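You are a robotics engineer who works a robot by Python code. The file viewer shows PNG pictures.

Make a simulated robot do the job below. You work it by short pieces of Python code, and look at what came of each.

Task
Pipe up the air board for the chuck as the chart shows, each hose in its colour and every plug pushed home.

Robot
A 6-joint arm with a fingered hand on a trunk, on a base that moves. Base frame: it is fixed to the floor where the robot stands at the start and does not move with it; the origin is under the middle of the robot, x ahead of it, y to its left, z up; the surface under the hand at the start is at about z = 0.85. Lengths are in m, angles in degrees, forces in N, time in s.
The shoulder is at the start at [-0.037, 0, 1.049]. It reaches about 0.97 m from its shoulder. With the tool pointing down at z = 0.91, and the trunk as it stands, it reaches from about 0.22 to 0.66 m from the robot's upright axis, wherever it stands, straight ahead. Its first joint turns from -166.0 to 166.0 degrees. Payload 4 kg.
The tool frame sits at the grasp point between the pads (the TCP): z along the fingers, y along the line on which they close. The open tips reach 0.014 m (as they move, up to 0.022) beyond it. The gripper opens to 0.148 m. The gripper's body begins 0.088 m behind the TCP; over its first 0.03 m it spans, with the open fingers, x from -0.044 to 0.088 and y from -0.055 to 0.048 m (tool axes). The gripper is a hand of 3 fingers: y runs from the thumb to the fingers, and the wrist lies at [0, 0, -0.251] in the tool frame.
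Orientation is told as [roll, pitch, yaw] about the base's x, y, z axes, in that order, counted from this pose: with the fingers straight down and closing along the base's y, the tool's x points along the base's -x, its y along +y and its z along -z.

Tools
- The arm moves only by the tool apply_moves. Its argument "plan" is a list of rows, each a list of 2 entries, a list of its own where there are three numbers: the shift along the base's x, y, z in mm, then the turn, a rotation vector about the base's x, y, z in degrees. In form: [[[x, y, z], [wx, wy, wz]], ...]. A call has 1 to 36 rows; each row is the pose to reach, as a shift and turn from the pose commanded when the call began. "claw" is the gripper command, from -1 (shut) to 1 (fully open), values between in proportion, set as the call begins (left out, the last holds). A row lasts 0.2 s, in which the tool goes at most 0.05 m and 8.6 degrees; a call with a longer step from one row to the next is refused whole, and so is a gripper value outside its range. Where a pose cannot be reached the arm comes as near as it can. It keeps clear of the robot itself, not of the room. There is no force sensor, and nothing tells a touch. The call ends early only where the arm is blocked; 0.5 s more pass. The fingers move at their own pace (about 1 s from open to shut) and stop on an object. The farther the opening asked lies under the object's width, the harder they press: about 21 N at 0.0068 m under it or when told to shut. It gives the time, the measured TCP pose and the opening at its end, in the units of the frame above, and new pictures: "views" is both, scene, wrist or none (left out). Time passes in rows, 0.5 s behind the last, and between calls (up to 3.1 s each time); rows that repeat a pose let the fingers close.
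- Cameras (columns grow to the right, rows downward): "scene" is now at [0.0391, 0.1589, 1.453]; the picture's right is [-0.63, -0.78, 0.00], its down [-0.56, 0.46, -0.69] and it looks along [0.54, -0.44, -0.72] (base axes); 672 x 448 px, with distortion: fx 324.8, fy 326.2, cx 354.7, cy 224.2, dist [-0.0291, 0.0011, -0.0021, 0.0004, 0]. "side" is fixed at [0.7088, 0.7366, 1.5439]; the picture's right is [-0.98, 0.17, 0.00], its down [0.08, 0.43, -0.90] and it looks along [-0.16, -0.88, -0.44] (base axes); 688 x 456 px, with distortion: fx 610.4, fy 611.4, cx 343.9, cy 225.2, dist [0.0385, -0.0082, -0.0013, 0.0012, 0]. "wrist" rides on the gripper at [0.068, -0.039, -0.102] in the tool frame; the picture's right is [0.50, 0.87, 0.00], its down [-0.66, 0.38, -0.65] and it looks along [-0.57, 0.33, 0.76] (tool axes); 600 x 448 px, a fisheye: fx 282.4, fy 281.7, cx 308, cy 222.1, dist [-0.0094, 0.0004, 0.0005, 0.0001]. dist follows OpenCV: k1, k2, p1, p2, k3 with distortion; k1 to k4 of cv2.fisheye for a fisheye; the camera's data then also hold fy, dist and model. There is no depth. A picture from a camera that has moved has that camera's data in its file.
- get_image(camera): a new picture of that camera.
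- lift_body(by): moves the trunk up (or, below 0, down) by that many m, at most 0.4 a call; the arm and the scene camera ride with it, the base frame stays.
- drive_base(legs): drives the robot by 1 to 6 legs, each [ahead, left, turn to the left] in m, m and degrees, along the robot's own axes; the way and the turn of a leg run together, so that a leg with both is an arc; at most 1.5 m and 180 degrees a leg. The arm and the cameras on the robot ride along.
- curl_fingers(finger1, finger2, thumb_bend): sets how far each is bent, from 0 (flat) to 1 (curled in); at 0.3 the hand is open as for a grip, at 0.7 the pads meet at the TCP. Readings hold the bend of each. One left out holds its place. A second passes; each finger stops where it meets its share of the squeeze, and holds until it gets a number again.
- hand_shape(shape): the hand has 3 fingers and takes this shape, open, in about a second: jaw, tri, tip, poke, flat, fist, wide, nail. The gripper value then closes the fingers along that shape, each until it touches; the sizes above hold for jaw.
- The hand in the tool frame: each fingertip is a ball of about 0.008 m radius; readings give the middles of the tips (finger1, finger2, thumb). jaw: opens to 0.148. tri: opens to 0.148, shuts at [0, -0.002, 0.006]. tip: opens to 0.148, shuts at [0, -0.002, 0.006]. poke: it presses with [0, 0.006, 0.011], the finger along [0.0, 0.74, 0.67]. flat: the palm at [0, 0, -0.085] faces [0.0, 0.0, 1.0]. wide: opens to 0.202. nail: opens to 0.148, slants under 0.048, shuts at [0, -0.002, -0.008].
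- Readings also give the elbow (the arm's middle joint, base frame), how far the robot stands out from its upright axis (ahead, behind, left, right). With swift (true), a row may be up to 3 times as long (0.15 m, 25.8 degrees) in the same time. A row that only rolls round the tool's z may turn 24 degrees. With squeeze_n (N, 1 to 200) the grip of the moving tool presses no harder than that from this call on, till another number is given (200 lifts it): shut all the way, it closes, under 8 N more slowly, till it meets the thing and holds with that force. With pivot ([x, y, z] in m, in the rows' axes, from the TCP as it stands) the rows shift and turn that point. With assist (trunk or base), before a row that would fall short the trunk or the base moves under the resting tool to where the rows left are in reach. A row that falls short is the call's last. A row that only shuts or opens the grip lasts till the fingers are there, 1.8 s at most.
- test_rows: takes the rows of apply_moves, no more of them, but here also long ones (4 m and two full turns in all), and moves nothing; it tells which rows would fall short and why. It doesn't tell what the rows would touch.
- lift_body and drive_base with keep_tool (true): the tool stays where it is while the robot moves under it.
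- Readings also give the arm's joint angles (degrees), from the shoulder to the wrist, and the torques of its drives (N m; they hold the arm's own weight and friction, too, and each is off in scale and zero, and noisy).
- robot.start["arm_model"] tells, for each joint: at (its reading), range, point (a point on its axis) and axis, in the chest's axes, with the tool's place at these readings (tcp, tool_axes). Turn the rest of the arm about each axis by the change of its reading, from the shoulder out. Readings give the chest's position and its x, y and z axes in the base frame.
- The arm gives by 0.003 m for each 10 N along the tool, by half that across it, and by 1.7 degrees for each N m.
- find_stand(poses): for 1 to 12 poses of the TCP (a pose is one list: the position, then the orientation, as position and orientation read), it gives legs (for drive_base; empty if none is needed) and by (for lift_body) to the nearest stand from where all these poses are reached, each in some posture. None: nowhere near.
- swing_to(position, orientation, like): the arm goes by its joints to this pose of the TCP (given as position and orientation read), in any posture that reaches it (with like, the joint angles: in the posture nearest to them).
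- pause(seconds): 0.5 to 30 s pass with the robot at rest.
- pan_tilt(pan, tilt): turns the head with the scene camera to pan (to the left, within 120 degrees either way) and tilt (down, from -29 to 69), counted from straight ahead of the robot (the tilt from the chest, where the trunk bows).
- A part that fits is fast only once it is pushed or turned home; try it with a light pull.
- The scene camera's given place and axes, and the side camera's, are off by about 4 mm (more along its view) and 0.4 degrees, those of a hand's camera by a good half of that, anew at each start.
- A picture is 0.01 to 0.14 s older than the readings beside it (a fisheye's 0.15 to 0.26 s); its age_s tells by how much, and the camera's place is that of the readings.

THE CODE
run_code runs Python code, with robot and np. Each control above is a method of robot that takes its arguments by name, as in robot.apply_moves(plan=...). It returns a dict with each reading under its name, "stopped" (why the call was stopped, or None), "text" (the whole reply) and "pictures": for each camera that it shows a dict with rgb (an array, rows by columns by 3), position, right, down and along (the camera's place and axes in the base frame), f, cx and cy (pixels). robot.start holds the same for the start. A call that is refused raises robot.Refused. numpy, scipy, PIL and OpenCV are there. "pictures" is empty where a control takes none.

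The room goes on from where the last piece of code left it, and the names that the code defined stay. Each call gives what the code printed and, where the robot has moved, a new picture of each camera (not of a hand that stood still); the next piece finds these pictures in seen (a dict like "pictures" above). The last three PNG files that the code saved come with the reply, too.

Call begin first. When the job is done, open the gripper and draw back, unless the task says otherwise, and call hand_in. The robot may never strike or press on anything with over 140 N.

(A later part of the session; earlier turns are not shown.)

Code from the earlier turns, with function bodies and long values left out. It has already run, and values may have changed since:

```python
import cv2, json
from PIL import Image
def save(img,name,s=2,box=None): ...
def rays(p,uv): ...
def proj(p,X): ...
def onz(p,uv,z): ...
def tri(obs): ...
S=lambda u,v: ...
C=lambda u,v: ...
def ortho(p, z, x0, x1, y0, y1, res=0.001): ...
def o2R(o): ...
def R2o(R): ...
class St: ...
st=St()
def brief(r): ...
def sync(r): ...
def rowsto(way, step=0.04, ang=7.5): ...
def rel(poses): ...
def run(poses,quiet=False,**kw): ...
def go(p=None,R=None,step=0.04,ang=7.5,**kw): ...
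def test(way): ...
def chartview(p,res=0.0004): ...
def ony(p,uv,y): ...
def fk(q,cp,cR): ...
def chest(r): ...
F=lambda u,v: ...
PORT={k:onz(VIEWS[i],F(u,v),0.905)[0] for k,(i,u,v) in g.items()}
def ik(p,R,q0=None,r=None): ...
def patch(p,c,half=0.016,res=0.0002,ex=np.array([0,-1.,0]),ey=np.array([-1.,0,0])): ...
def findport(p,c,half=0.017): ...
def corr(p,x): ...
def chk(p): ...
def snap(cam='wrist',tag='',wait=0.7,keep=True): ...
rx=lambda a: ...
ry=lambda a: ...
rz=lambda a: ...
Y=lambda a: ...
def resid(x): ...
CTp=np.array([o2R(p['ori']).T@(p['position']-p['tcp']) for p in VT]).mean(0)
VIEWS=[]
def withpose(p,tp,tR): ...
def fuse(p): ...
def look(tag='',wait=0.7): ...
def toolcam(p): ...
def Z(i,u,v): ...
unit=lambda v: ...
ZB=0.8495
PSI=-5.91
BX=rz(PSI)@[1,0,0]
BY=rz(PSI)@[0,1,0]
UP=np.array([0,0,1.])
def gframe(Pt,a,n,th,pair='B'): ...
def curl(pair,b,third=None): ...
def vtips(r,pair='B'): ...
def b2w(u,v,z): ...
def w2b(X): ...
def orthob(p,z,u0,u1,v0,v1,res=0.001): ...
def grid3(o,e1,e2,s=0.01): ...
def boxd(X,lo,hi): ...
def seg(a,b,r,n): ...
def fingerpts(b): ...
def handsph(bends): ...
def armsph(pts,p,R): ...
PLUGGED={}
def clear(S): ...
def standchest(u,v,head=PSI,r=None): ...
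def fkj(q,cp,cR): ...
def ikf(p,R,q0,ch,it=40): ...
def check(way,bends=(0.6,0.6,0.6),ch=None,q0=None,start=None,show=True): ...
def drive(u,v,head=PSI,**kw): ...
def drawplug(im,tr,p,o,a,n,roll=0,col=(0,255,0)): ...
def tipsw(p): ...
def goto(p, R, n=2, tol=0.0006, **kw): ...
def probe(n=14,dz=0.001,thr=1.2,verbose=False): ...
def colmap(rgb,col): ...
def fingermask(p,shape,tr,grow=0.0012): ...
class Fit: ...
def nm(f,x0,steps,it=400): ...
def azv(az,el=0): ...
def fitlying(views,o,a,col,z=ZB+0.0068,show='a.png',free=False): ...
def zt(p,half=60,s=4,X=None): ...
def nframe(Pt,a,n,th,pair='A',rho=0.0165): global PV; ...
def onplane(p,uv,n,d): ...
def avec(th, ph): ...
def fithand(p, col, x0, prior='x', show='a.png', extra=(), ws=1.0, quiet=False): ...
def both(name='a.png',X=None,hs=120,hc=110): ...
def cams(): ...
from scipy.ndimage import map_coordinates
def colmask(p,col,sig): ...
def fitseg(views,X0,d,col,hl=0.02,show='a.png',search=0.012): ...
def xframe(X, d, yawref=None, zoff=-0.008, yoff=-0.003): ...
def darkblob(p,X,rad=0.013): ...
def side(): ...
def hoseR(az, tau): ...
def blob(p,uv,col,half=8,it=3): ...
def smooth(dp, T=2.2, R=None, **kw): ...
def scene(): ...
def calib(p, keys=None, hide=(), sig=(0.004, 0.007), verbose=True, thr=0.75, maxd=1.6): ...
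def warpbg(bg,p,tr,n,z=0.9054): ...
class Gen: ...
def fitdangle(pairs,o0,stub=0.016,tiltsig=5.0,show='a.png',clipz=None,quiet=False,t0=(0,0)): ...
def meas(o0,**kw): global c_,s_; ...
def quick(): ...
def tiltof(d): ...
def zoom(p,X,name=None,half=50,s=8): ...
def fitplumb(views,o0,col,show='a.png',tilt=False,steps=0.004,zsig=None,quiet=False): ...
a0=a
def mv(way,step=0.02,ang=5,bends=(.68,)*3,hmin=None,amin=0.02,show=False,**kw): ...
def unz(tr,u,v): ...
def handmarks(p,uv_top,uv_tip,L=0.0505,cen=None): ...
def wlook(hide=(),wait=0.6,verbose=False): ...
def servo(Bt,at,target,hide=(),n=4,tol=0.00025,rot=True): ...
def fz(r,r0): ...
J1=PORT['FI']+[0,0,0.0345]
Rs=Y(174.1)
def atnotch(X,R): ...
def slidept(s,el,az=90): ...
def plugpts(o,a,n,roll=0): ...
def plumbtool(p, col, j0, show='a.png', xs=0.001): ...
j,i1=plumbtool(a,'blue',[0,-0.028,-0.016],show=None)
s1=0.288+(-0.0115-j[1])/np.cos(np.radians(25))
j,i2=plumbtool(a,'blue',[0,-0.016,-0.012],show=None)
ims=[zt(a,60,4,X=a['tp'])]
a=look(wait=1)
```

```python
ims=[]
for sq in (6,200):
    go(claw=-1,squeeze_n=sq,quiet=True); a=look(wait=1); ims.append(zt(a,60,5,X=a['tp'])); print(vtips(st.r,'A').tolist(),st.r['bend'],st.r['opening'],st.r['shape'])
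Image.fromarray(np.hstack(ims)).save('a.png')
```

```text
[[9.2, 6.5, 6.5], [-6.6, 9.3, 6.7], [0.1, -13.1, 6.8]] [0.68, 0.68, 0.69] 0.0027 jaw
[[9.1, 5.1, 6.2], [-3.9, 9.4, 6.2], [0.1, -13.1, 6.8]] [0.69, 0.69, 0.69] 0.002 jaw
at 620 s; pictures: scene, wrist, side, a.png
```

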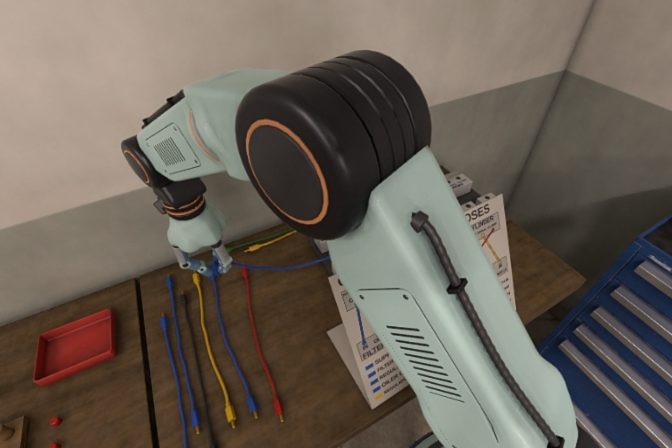

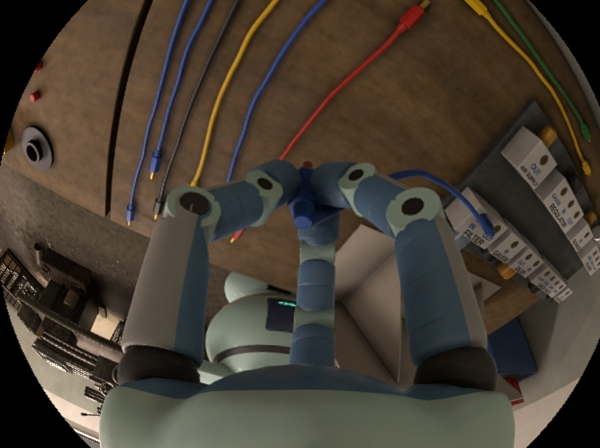

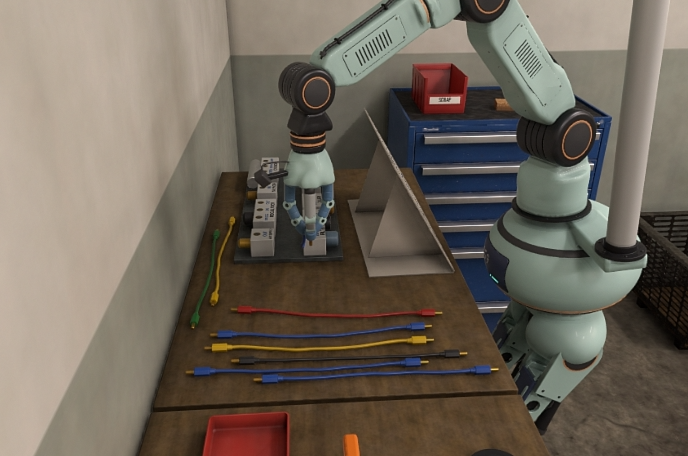

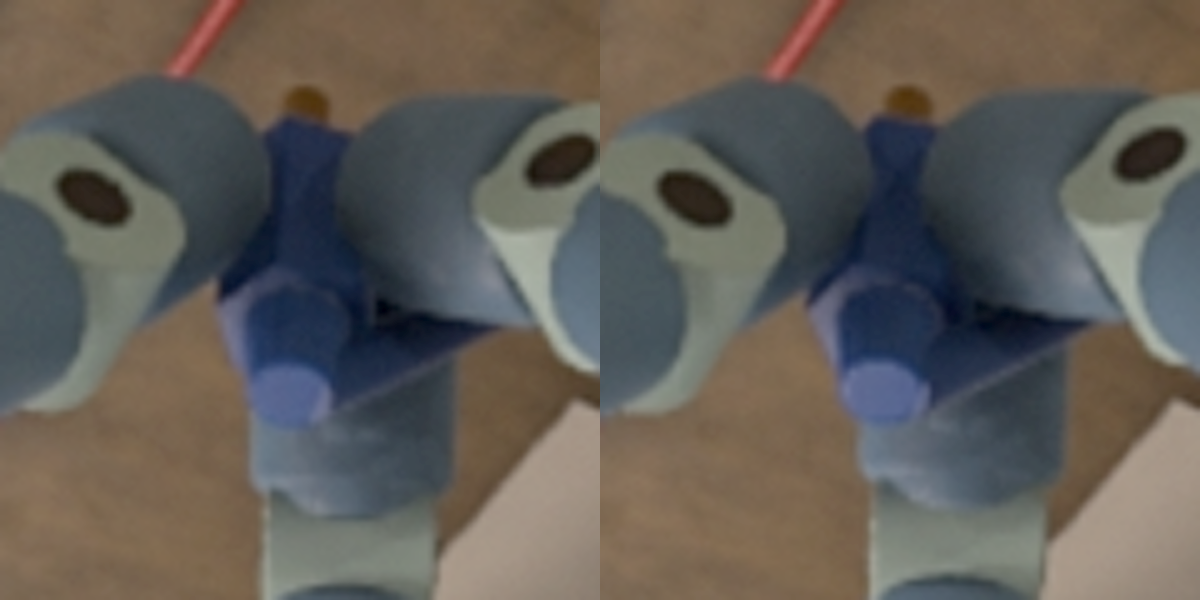

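```python
def circum(T):
    A=2*(T[1:,:2]-T[0,:2]); b=(T[1:,:2]**2).sum(1)-(T[0,:2]**2).sum(); return np.r_[np.linalg.solve(A,b),T[:,2].mean()]
def automarks(p,col,show='a.png',top0=None,quiet=False):
    pc=toolcam(p); img=cv2.GaussianBlur(p['rgb'].astype(np.float32),(0,0),0.6); c=circum(p['tips']); c=(c*0.6+0.4*p['tips'].mean(0))
    smp=lambda I,uv:np.stack([map_coordinates(I[...,k],uv[...,::-1].reshape(-1,2).T,order=1) for k in range(I.shape[2])],-1).reshape(uv.shape[:-1]+(-1,))
    an=np.radians(np.arange(0,360,10)); cir=np.c_[np.cos(an),np.sin(an),0*an]; X0=np.array([0,0,-0.015]) if top0 is None else top0
    u0=proj(pc,X0)[0]; ring=lambda r_:proj(pc,X0+r_*cir)-u0
    ri,ro,rc=ring(0.0027),ring(0.0041),ring(0.0014)
    G=np.array([[i,j] for i in np.arange(-16,16.1,0.5) for j in np.arange(-20,20.1,0.5)])+u0
    def sc1(G):
        I,O,C=smp(img,G[:,None]+ri),smp(img,G[:,None]+ro),smp(img,G[:,None]+rc); m=C.mean(1,keepdims=True)
        s=m.sum(-1,keepdims=True)+20; ch={'blue':(m[...,2]-m[...,1]),'red':(m[...,0]-m[...,1])*.5,'green':(m[...,1]-m[...,0]),'yellow':(m[...,1]-m[...,2])*.6,'black':0.1*s[...,0]}[col][:,0]/s[:,0,0]
        return (np.minimum(np.linalg.norm(O-m,axis=-1),22)-np.minimum(np.linalg.norm(I-m,axis=-1),22)).mean(1)*np.clip(ch/0.07,0,1)
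    s1=sc1(G); g=G[s1.argmax()]; G2=g+np.array([[i,j] for i in np.arange(-1.5,1.6,0.15) for j in np.arange(-1.5,1.6,0.15)]); s1=sc1(G2); w=np.clip(s1-0.93*s1.max(),0,None); top=(G2*w[:,None]).sum(0)/w.sum()
    # stem tip: brass arc
    f=img; s=f.sum(2)+12; Lb=np.clip(((f[...,1]-f[...,2])/s-0.10)/0.14,0,1)[...,None]
    Xt=np.array([0,0,0.034]); u1=proj(pc,Xt)[0]; an2=np.radians(np.arange(-75,76,7.5)); dirs=np.c_[np.sin(an2),-np.cos(an2)]; rp=0.0029/np.linalg.norm(Xt-CTp)*283
    def sc2(G): return (smp(Lb,G[:,None]+dirs*(rp-0.9))-smp(Lb,G[:,None]+dirs*(rp+0.9)))[...,0].mean(1)
    G=np.array([[i,j] for i in np.arange(-14,14.1,0.5) for j in np.arange(-14,14.1,0.5)])+u1; s2=sc2(G); g=G[s2.argmax()]
    G2=g+np.array([[i,j] for i in np.arange(-1.5,1.6,0.1) for j in np.arange(-1.5,1.6,0.1)]); s2=sc2(G2); w=np.clip(s2-0.9*s2.max(),0,None); tip=(G2*w[:,None]).sum(0)/w.sum()
    A,B,a_=handmarks(p,top,tip,L=0.0500,cen=c); print('   scores %.1f %.2f'%(s1.max(),s2.max()))
    im,tr=zoom(pc,np.array([0,0,0.004]),half=50,s=5)
    for q,rg in ((top,ring(0.0034)),(tip,np.c_[np.cos(an),np.sin(an)]*rp)): cv2.polylines(im,[np.round((((q+rg)-tr[:2]+.5)*5-.5)*4).astype(np.int32)],True,(0,255,0),1,cv2.LINE_AA,2)
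    if show: Image.fromarray(im).save(show)
    return dict(A=A,B=B,a=a_,im=im,s=(s1.max(),s2.max()))
m0=automarks(a,'blue',show=None)
Ri=Y(-50)
mv([(b2w(0.04,0.15,1.16),Y(215)),(b2w(0.10,0.09,1.12),Y(275)),(b2w(0.12,0.02,1.03),Ri),(PORT['SUP']+[0,0,0.075],Ri)],step=0.012,ang=4,show=True)
a=wlook(verbose=True); m=automarks(a,'blue',show=None); print(st.r['opening'])
Image.fromarray(np.hstack([m0['im'],m['im']])).save('a.png')
```

```text
top [  0.6  -2.3 -14.8] tip [-0.   0.3 35.1] tilt x,y [-0.7  2.9] res [-0.  -0.4 -0.9  0. ]
   scores 13.5 0.51
end [  7.  46.   0.  65.   1.  63. -52.] e 0.0000 marg [143.  72.  59. 162.  38.  65.] min|J6| 63 jump 8 arm {} hand {}
calib ['SUP', 'RG', 'RI', 'RO', 'GI', 'OO', 'OI'] res px 0.02 [ 0.2  0.6 -0.6] [ 0.08 -0.01  0.02]
top [ -1.6  -1.1 -11.6] tip [ 2.5 -0.2 38.2] tilt x,y [4.6 1. ] res [ 0.  -0.2 -0.5  0. ]
   scores 13.4 0.48
0.002
at 631 s; pictures: scene, wrist, side, a.png
```

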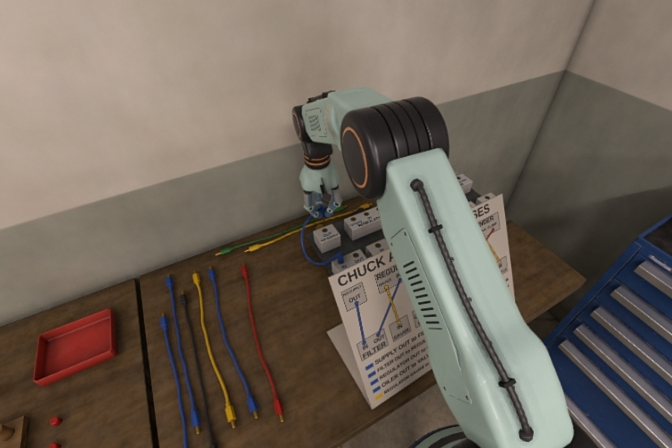

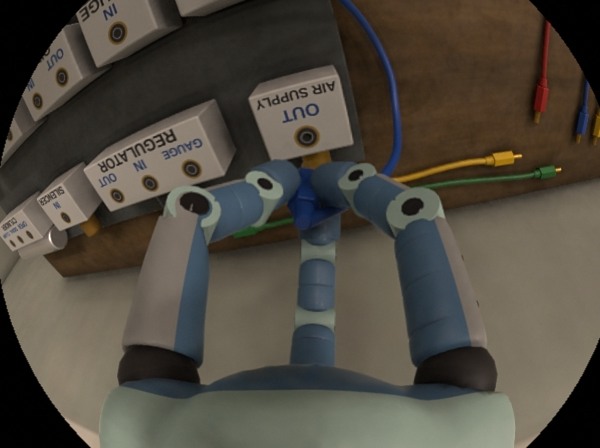

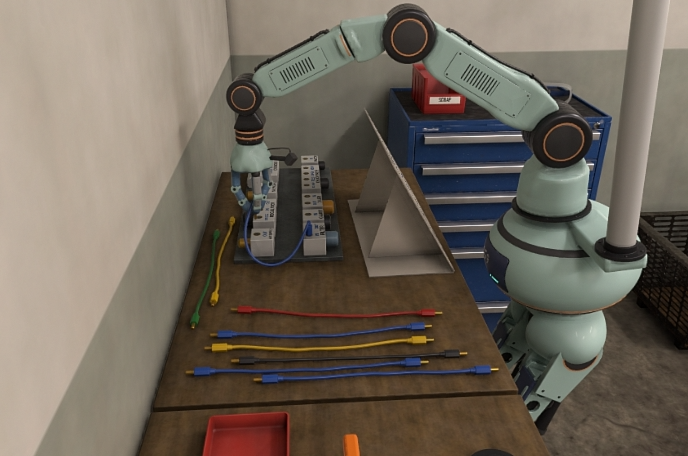

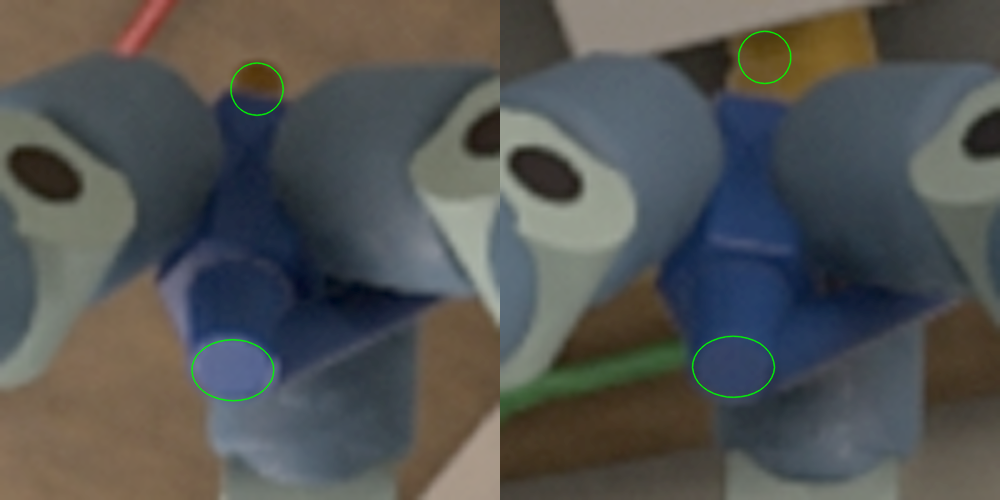

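```python
def marks_over(k,col,B0=np.array([0,0,0.035]),off=0.02,h=0.012):
    cam=unit((st.R@CTp)*[1,1,0]); hit=PORT[k]-0.018*BX          # a white spot in front of the port
    tipw=hit+cam*h*0.57+[0,0,h]
    mv([(tipw-st.R@B0,st.R)],step=0.01,bends=(.68,)*3); v=wlook(); return automarks(v,col,show=None)
m=marks_over('SUP','blue')
v=servo(m['B'],m['a'],PORT['SUP']+[0,0,0.003],hide=('SUP',),n=3,tol=0.0005)
Image.fromarray(np.hstack([m['im'],zt(v,50,5,X=v['tp']+v['tR']@[0,0,0.004])])).save('a.png')
```

```text
top [ 1.5 -2.  -5.9] tip [-5.3  3.  43.4] tilt x,y [-7.7  5.7] res [-0.  -0.3 -0.6  0. ]
   scores 9.6 0.39
  tip-port [-17.85   0.63   4.38] tilt [ 9.3 -1.5]
  tip-port [0.42 0.09 2.76] tilt [-0. -0.]
at 635 s; pictures: scene, wrist, side, a.png
```

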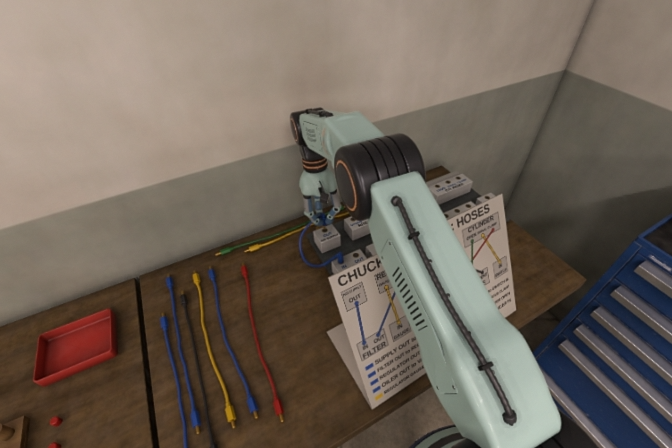

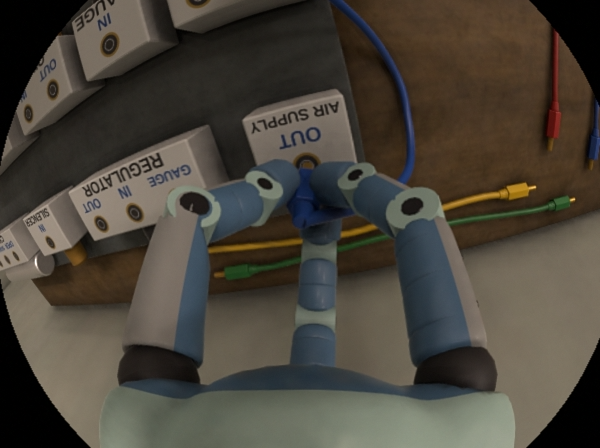

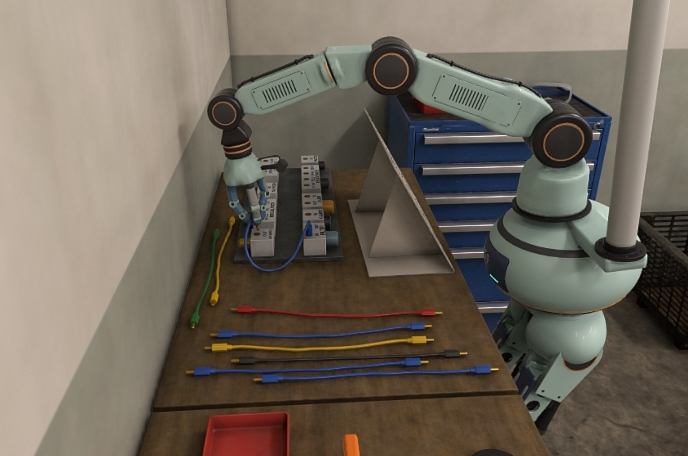

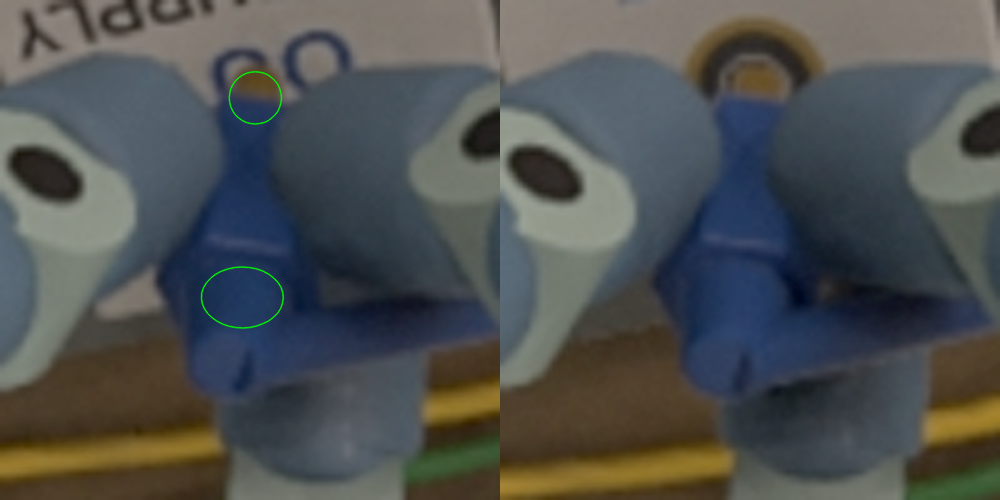

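```python
def automarks(p,col,show='a.png',quiet=False,top=None,tip=None,prev=None):
    pc=toolcam(p); img=cv2.GaussianBlur(p['rgb'].astype(np.float32),(0,0),0.6); c=circum(p['tips']); c=(c*0.6+0.4*p['tips'].mean(0))
    smp=lambda I,uv:np.stack([map_coordinates(I[...,k],uv[...,::-1].reshape(-1,2).T,order=1) for k in range(I.shape[2])],-1).reshape(uv.shape[:-1]+(-1,))
    an=np.radians(np.arange(0,360,10)); cir=np.c_[np.cos(an),np.sin(an),0*an]; X0=np.array([0,0,-0.015])
    u0=proj(pc,X0)[0]; ring=lambda r_:proj(pc,X0+r_*cir)-u0
    ri,ro,rc=ring(0.0027),ring(0.0041),ring(0.0014); low=ri[:,1]>-0.1*np.abs(ri[:,1]).max()
    R_,G_,B_=img[...,0],img[...,1],img[...,2]; s=img.sum(2)+25
    Lc=(np.clip(((B_-G_)/s-0.125)/0.045,-1,1) if col=='blue' else colmap(p['rgb'],col))[...,None]
    grid=lambda c,r1,r2,h:np.array([[i,j] for i in np.arange(-r1,r1+1e-6,h) for j in np.arange(-r2,r2+1e-6,h)])+c
    def sc1(G):
        I,O,C=smp(img,G[:,None]+ri),smp(img,G[:,None]+ro),smp(img,G[:,None]+rc); m=C.mean(1,keepdims=True)
        e=(np.minimum(np.linalg.norm(O-m,axis=-1),22)-np.minimum(np.linalg.norm(I-m,axis=-1),22)).mean(1)/22
        o=(smp(Lc,G[:,None]+ri[low])-smp(Lc,G[:,None]+ro[low]))[...,0].mean(1)/2
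        return 0.5*e+o+0.3*np.minimum(smp(Lc,G[:,None]+rc)[...,0].mean(1),0)
    s1=np.array([9.]); s2=np.array([9.])
    if top is None:
        G=grid(u0,16,20,0.5) if prev is None else grid(prev['top'],5,5,0.5); s1=sc1(G); G2=grid(G[s1.argmax()],1.5,1.5,0.15); s1=sc1(G2); w=np.clip(s1-0.95*s1.max(),0,None); top=(G2*w[:,None]).sum(0)/w.sum()
    s=img.sum(2)+12; Lb=np.clip(((G_-B_)/s-0.07)/0.14,0,1)[...,None]
    Xt=np.array([0,0,0.034]); u1=proj(pc,Xt)[0]; an2=np.radians(np.arange(-75,76,7.5)); dirs=np.c_[np.sin(an2),-np.cos(an2)]; rp=0.0029/np.linalg.norm(Xt-CTp)*283
    def sc2(G): return (smp(Lb,G[:,None]+dirs*(rp-0.9))-smp(Lb,G[:,None]+dirs*(rp+0.9)))[...,0].mean(1)
    if tip is None:
        G=grid(u1,14,14,0.5) if prev is None else grid(prev['tip'],3,3,0.5); s2=sc2(G); G2=grid(G[s2.argmax()],1.5,1.5,0.1); s2=sc2(G2); w=np.clip(s2-0.9*s2.max(),0,None); tip=(G2*w[:,None]).sum(0)/w.sum()
    top,tip=np.array(top),np.array(tip)
    A,B,a_=handmarks(p,top,tip,L=0.0500,cen=c); print('   px',top.round(1),tip.round(1),'scores %.2f %.2f'%(s1.max(),s2.max()))
    im,tr=zoom(pc,np.array([0,0,0.004]),half=50,s=4)
    for q,rg in ((top,ring(0.0034)),(tip,np.c_[np.cos(an),np.sin(an)]*rp)): cv2.polylines(im,[np.round((((q+rg)-tr[:2]+.5)*4-.5)*4).astype(np.int32)],True,(0,255,0),1,cv2.LINE_AA,2)
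    if show: Image.fromarray(im).save(show)
    return dict(A=A,B=B,a=a_,im=im,s=(s1.max(),s2.max()),top=top,tip=tip,ok=np.degrees(np.arccos(a_[2]))<7 and s1.max()>0.45 and s2.max()>0.25)
m1=automarks(v,'blue',show=None); m2=automarks(a,'blue',show=None); m3=automarks(a0,'blue',show=None)
mv([(st.p+[0,0,0.012],st.R),(PORT['SUP']+[0,0,0.06],Ri)],step=0.01,amin=0.0)
m=marks_over('SUP','blue'); print(m['ok'])
Image.fromarray(np.vstack([np.hstack([m1['im'],m2['im']]),np.hstack([m3['im'],m['im']])])).save('a.png')
```

```text
top [  0.5  -2.7 -14.2] tip [-0.8  0.6 35.7] tilt x,y [-1.4  3.7] res [ 0.  -0.8 -1.7  0.1]
   px [301.  221.4] [306.7 167. ] scores 0.91 0.45
top [ -1.5  -0.7 -11.6] tip [ 2.4 -0.5 38.2] tilt x,y [4.5 0.2] res [-0.  -0.2 -0.3  0. ]
   px [303.  222.2] [307.8 159.8] scores 1.05 0.47
top [  1.1   0.9 -17.4] tip [-1.7  1.7 32.5] tilt x,y [-3.1  1. ] res [0.  0.7 1.2 0. ]
   px [309.3 228.8] [307.8 172. ] scores 0.64 0.60
top [  0.2  -2.8 -14.2] tip [-1.5  0.8 35.7] tilt x,y [-1.9  4.2] res [-0.  -0.7 -1.6  0.1]
   px [300.4 221.8] [306.5 168.2] scores 0.98 0.47
True
at 637 s; pictures: scene, wrist, side, a.png
```

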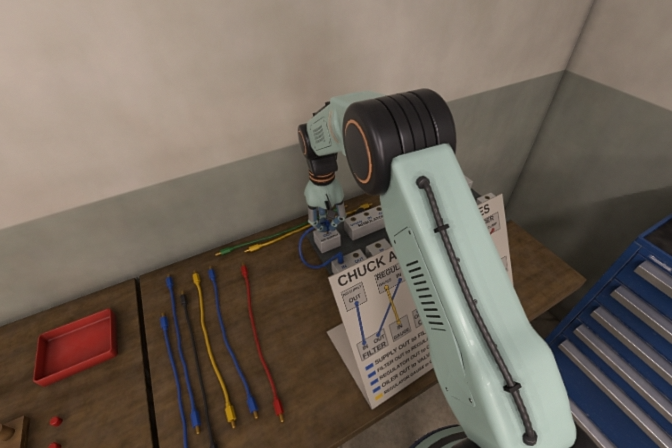

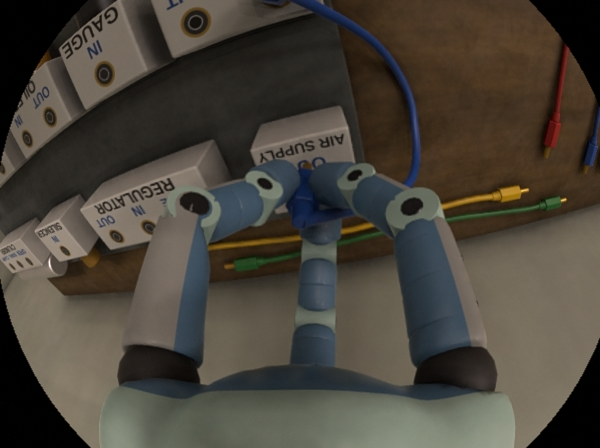

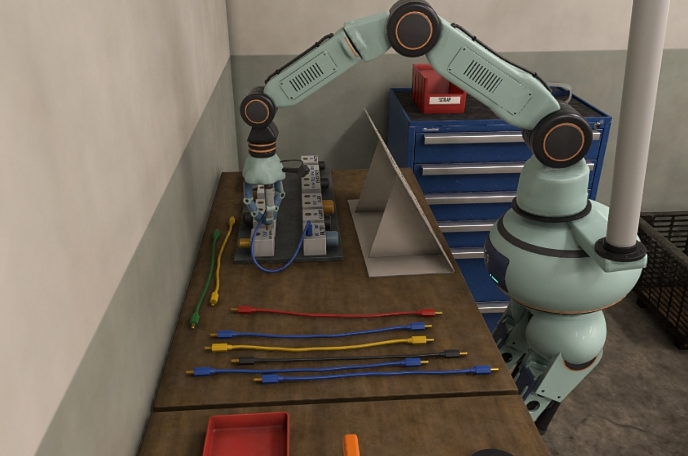

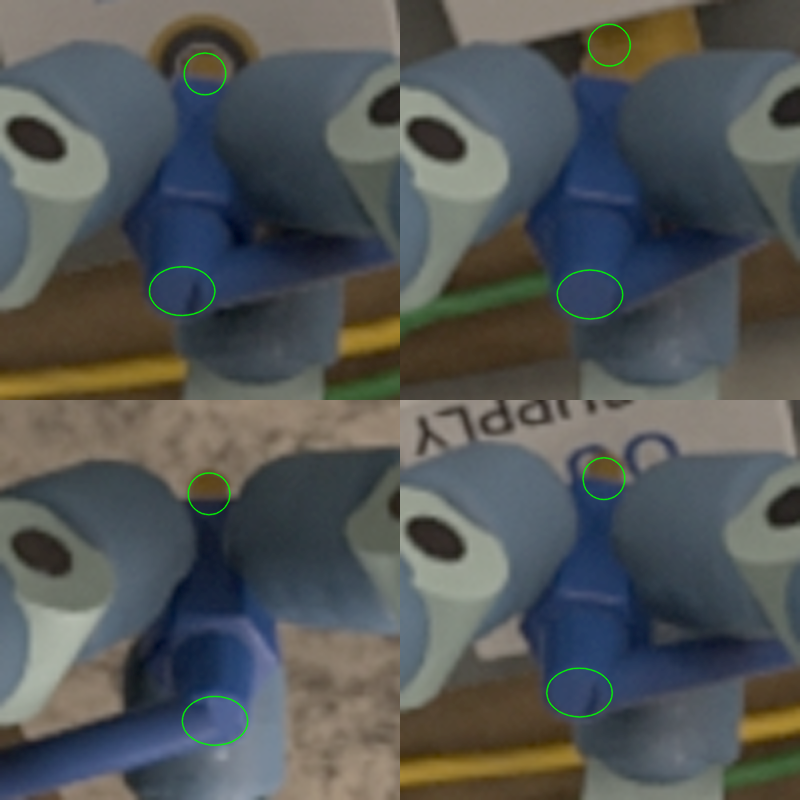

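```python
def tipst(k,m,r0,tag=''):
    v=wlook(hide=(k,),wait=0.5); tip=v['tp']+v['tR']@m['B']; Fv=fz(st.r,r0) if r0 else np.zeros(3); e=(w2b(tip)-w2b(PORT[k]))*1000
    return v,e,Fv
def enter(k,m,off=(0,0),n=4):
    v=servo(m['B'],m['a'],PORT[k]+(off[0]*BX+off[1]*BY)/1000+[0,0,0.004],hide=(k,),n=n,tol=0.00045)
    go(st.p-[0,0,0.002],quiet=True); v,e,_=tipst(k,m,None); r0=st.r; log=[(e.round(1).tolist(),0)]
    for i in range(7):
        go(st.p-[0,0,0.0015],quiet=True); v,e,Fv=tipst(k,m,r0); log.append((e.round(1).tolist(),round(Fv[2],1)))
        if e[2]<-3.8 or Fv[2]>4.5: break
    print('enter',log); return (e[2]<-3.3 and Fv[2]<6),r0,v
def press(k,m,r0,fmax=20):
    log=[];ims=[]
    for i in range(16):
        go(st.p-[0,0,0.002],quiet=True); v,e,Fv=tipst(k,m,r0); log.append((round(e[2],1),round(Fv[2],1)))
        if Fv[2]>fmax or e[2]<-20: break
    print('press',[(float(x),float(y)) for x,y in log],'xy',e[:2].round(1),'open',st.r['opening']); return v,e,Fv
m=automarks(VIEWS[-1] if False else wlook(),'blue',show=None,tip=(306.7,167.0))
ok,r0,v=enter('SUP',m); print(ok,st.r['opening'])
save(zt(v,50,6,X=v['tp']+v['tR']@[0,0,0.004]),'a.png',1)
```

```text
top [ -0.1  -2.6 -13.7] tip [-1.   0.7 36.2] tilt x,y [-1.   3.7] res [ 0.  -0.7 -1.5  0.1]
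   px [300.6 221.8] [306.7 167. ] scores 0.96 9.00
  tip-port [-23.89   2.91  12.59] tilt [3.  2.1]
  tip-port [ 0.61 -1.12  2.71] tilt [ 0.3 -0.2]
  tip-port [0.16 0.25 3.74] tilt [ 0.3 -0.2]
enter [([0.2, 0.2, 1.6], 0), ([0.3, 0.2, 0.6], np.float64(-0.0)), ([0.3, 0.2, -0.4], np.float64(0.1)), ([-0.3, 0.5, -2.1], np.float64(0.9)), ([-0.0, 0.4, -2.9], np.float64(2.9)), ([0.0, 0.4, -4.1], np.float64(2.4))]
True 0.0023
at 647 s; pictures: scene, wrist, side, a.png
```

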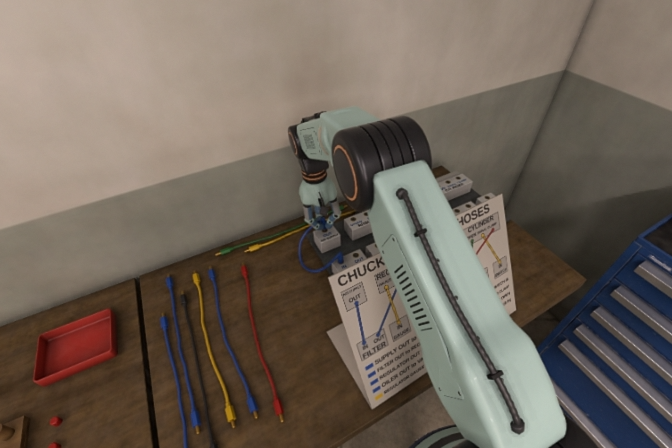

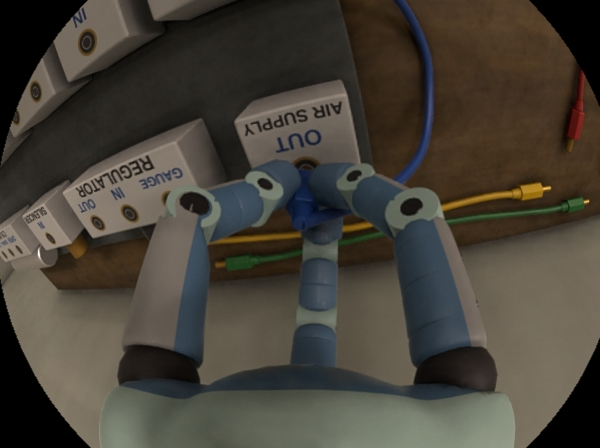

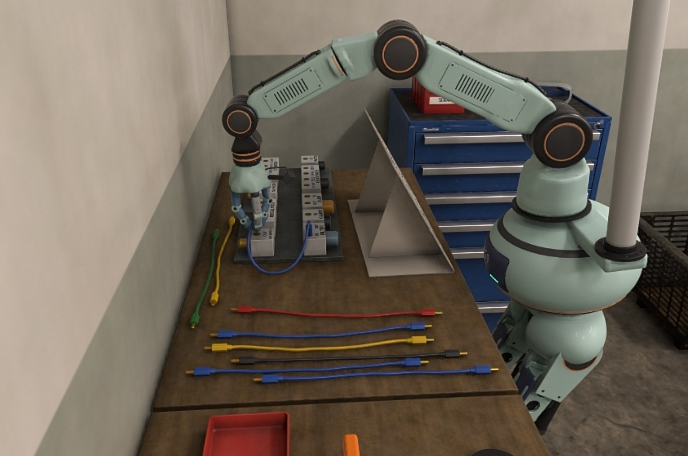

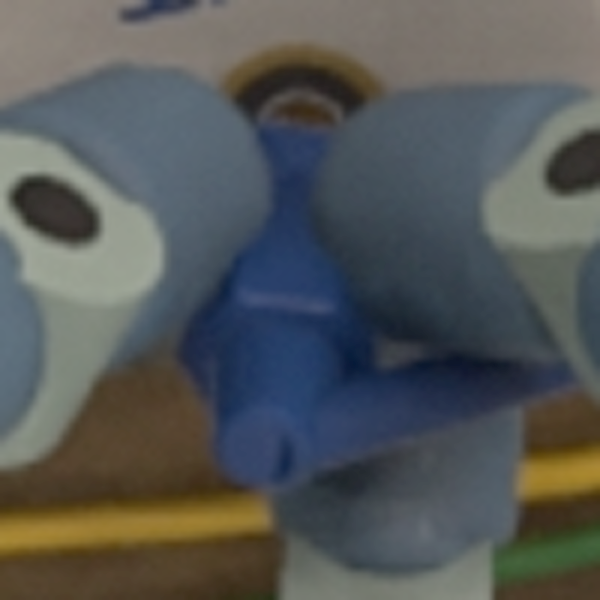

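```python
v,e,Fv=press('SUP',m,r0)
m2=automarks(v,'blue',show='a.png',tip=m['tip'])
```

```text
press [(-5.1, 5.2), (-7.9, 3.7), (-8.8, 6.1), (-9.8, 8.7), (-10.4, 10.7), (-11.1, 12.4), (-14.6, 10.3), (-15.4, 13.1), (-15.7, 16.8), (-16.1, 20.8)] xy [0.  0.7] open 0.0033
top [ -1.2  -2.5 -14.8] tip [-0.4  0.4 35.1] tilt x,y [0.8 3.3] res [-0.  -0.1 -0.3  0. ]
   px [299.5 225.2] [306.7 167. ] scores 1.02 9.00
at 656 s; pictures: scene, wrist, side, a.png
```

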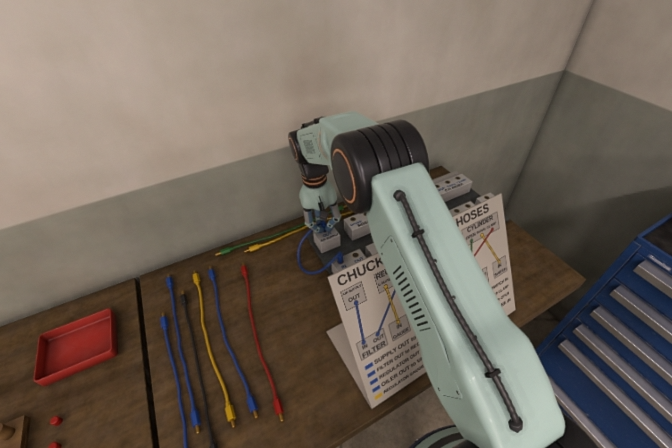

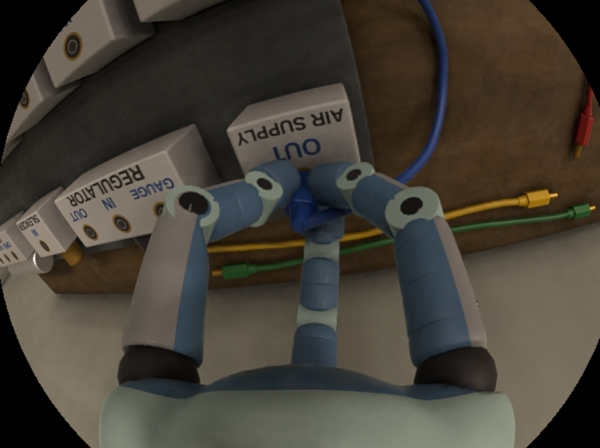

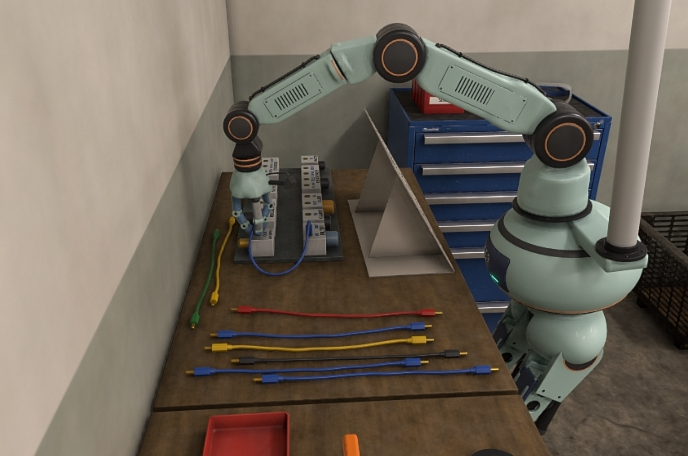

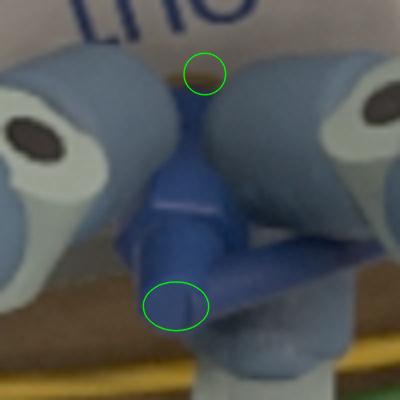

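```python
def tug_release(k,m,r0,col,tug=True,openv=-0.68):
    log=[]; zc=st.p[2]
    go(st.p+[0,0,0.007],step=0.004,quiet=True)
    for i in range(7):
        v,e,Fv=tipst(k,m,r0); log.append((float(round(e[2],1)),float(round(Fv[2],1))))
        if Fv[2]<(-3.0 if tug else 3) or e[2]>-13.8: break
        go(st.p+[0,0,0.0015],quiet=True)
    if tug:
        go([st.p[0],st.p[1],zc+0.003],step=0.004,quiet=True); v,e,Fv=tipst(k,m,r0); log.append((float(round(e[2],1)),float(round(Fv[2],1))))
        go(st.p+[0,0,0.005],step=0.004,quiet=True)
    print('tug',log)
    go(claw=openv,quiet=True); smooth([0,0,0.05],1.0); PLUGGED[k]=col
def inspect(k,col,name=None):
    v=wlook(); im,tr=zoom(v,PORT[k]+[0,0,0.015],half=40,s=5); i0=im.copy(); drawplug(im,tr,v,PORT[k],-UP,BX,0)
    out=np.hstack([i0,im])
    if name: Image.fromarray(out).save(name)
    return out
tug_release('SUP',m,r0,'blue'); go(claw=-0.2,quiet=True); inspect('SUP','blue','a.png')
```

```text
tug [(-15.6, 7.5), (-15.4, 4.7), (-15.3, 2.8), (-14.9, -1.2), (-14.5, -6.3), (-15.5, 12.6)]
at 667 s; pictures: scene, wrist, side, a.png
```

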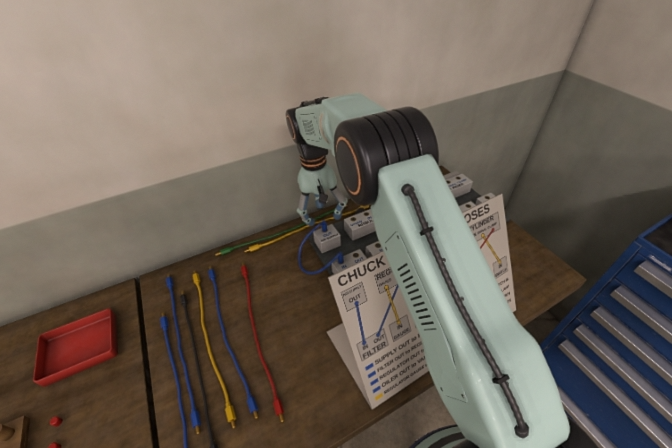

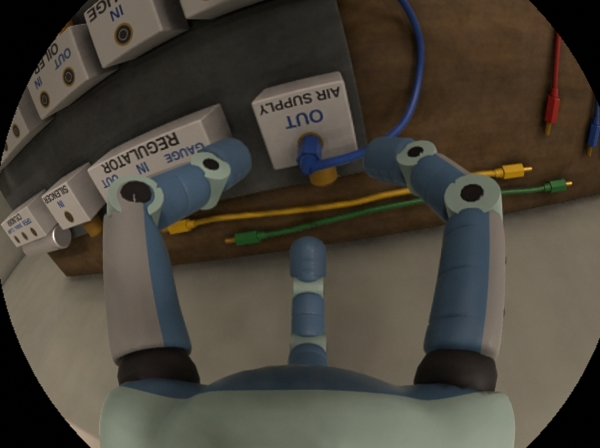

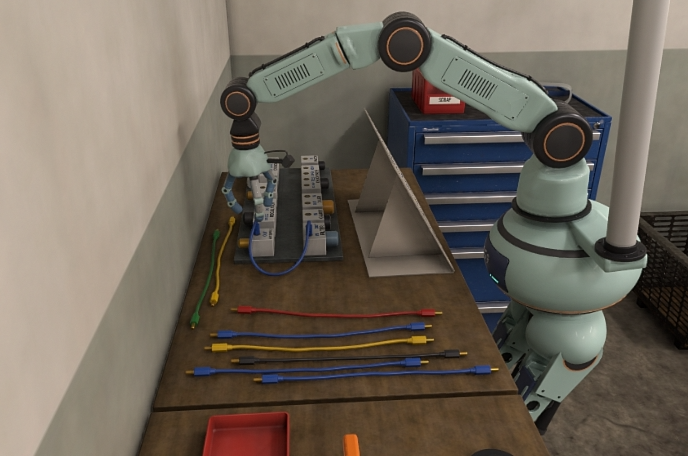

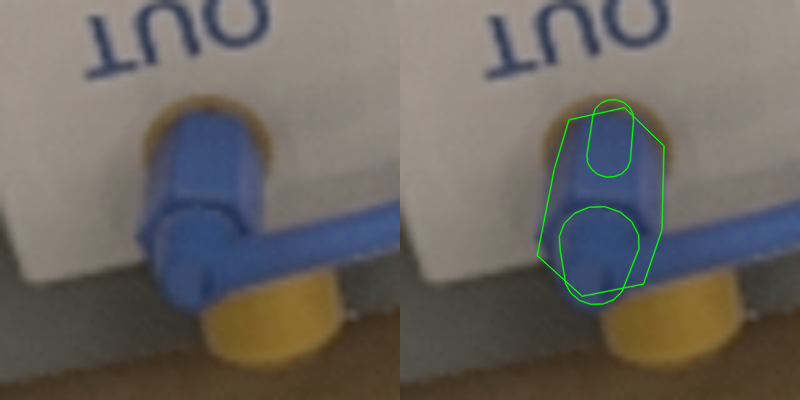

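```python
go(claw=0.8,quiet=True)
Vs=[]
for q,yw in ((b2w(0.10,-0.01,0.985),-36),(b2w(0.10,-0.02,0.985),-126),(b2w(0.06,-0.0,0.985),-200),(b2w(0.03,-0.0,0.985),-126),(b2w(0.03,0.0,0.985),-36),(b2w(0.06,0.0,0.985),50)):
    mv([(q,Y(yw))],ang=8,bends=(.33,)*3); Vs.append(wlook())
def toppos(views,k,col,show=None):
    # silhouette fit of a seated plug: height and lean
    Fs=[Fit(p,PORT[k]+[0,0,0.017],col,wstem=0.0) for p in views]
    def pose(x): a=unit(-UP-(x[1]*BX+x[2]*BY)/57.3); return PORT[k]-[0,0,0.008]-a*(0.008+x[0]/1000),a,BX,x[3]
    best=None
    for ro in (0,30):
        y,s_=nm(lambda x:-sum(f.score(*pose(x)) for f in Fs),[0,0,0,ro],[1,2,2,12],it=200)
        if best is None or s_>best[1]: best=(y,s_)
    x=best[0]; ims=[]
    for p in views:
        im,tr=zoom(p,PORT[k]+[0,0,0.017],half=40,s=3); ims.append(drawplug(im,tr,p,*pose(x)))
    print(k,'gap mm %.1f lean %.1f %.1f'%tuple(x[:3])); return np.hstack(ims)
Image.fromarray(np.vstack([toppos(Vs,'SUP','blue'),toppos(Vs,'FI','blue')])).save('a.png')
```

```text
SUP gap mm 1.1 lean 0.1 1.4
FI gap mm 0.9 lean 0.3 1.5
at 686 s; pictures: scene, wrist, side, a.png
```

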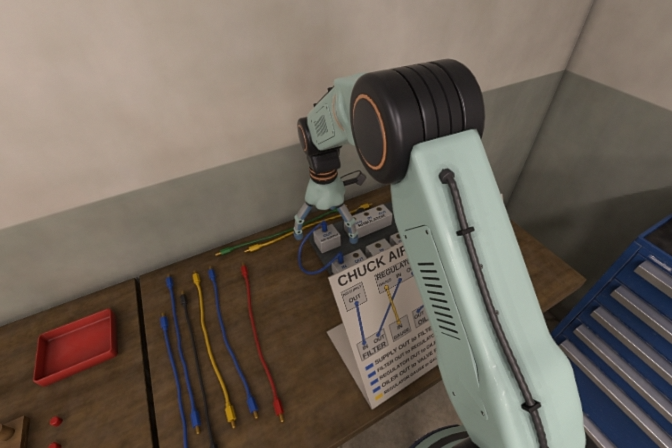

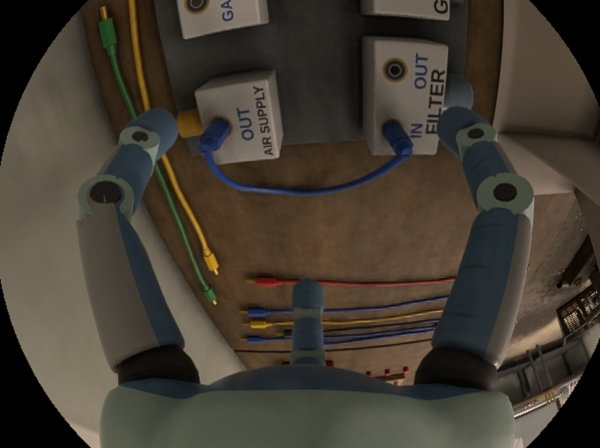

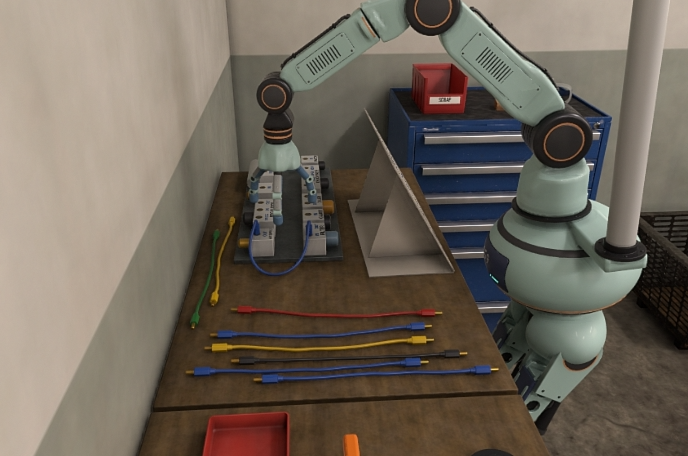

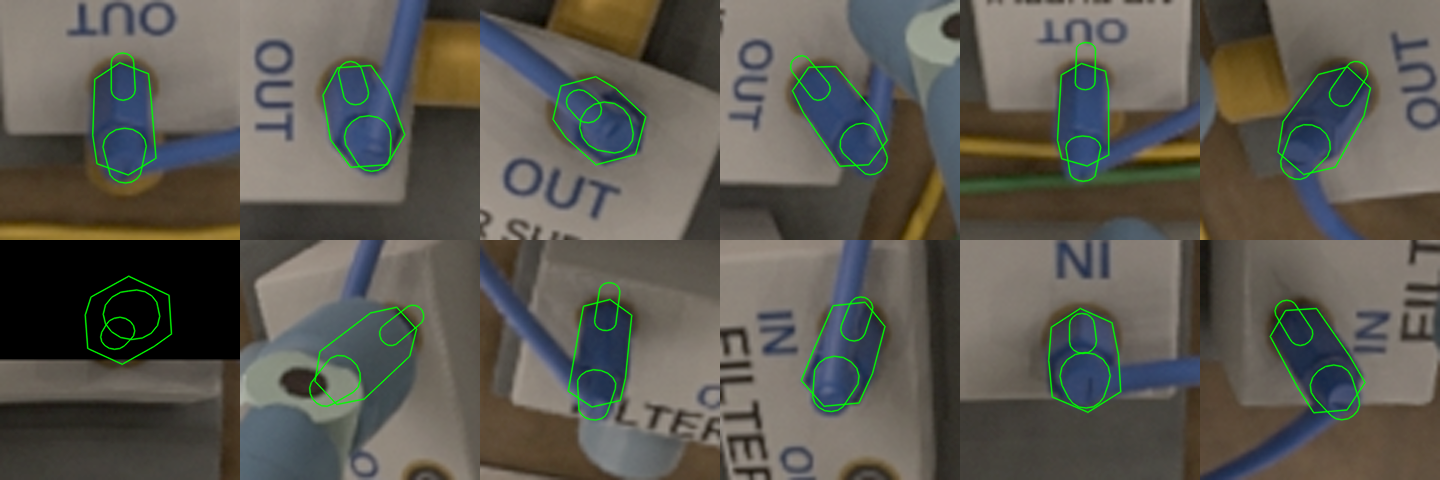

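```python
GAP0=1.0
# the nail shape has its own outline for the clearance check
_fp=fingerpts
def fingerpts(b):
    if b<0: return [(0.036,-0.085),(0.061,-0.043),(0.0435,-0.015),(0.02,-0.008)]
    return _fp(b)
NAIL=(-1,-1,-1)
def hosefit(views,X0,d,col,z=ZB+0.0035,hl=0.018,search=0.012):
    d=unit(np.array(d)*[1,1,0]); e1=np.cross(d,UP); t=np.linspace(-hl,hl,21); X0=np.array([X0[0],X0[1],z])
    Ls=[colmask(p,col,max(1.0,0.0025/np.linalg.norm(p['position']-X0)*p['f'])) for p in views]
    line=lambda x:X0+x[0]*e1+t[:,None]*unit(d+x[1]*e1)
    cost=lambda x:-sum(map_coordinates(L,proj(p,line(x))[:,::-1].T,order=1).mean() for p,L in zip(views,Ls))*100
    x0=min(([i,j] for i in np.arange(-search,search+1e-9,0.001) for j in(-.2,0,.2)),key=cost); x,s_=nm(cost,x0,[0.001,0.1]); X=line(x)
    im,(u0,v0,s)=zoom(views[0],X[10],half=60,s=4)
    for q in ((proj(views[0],X[::5])-[u0,v0]+.5)*s-.5): cv2.circle(im,(int(q[0]),int(q[1])),2,(0,255,0),-1)
    print('hose b',(w2b(X[10])*1000).round(1),'score %.0f'%s_); return X[10],unit(X[-1]-X[0]),im
mv([(b2w(0.03,0.12,1.06),Y(20)),(b2w(-0.12,0.25,1.0),Y(-6))],bends=(.33,)*3)
drive(-0.505,-0.08,keep_tool=True)
mv([(b2w(-0.19,0.255,0.92),Y(-36))],bends=(.33,)*3,show=True); a=look()
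O1,ax=fitlying([a],b2w(-0.237,0.258,0),-BX,'red',show='b.png')
Xh,dh,im=hosefit([a],O1-0.080*ax,ax,'red'); Image.fromarray(im).save('a.png')
```

```text
base [-0.5038 -0.0844] -4.9 tcp [-0.12    0.2497  0.9987] [-39.6, 28.2, 0.0, 98.2, -5.1, 49.5, -46.5]
end [-45.  31.   0. 111.  -7.  34.  -8.] e 0.0000 marg [119.  87.  36. 157.  68. 132.] min|J6| 34 jump 7 arm {} hand {}
plug o [ 0.3527 -0.2266  0.8563] b [-242.3  259.9  856.3] az 169.8 el 0.0 score 1274
hose b [-162.4  254.8  853. ] score 83
at 696 s; pictures: scene, wrist, side, b.png, a.png
```

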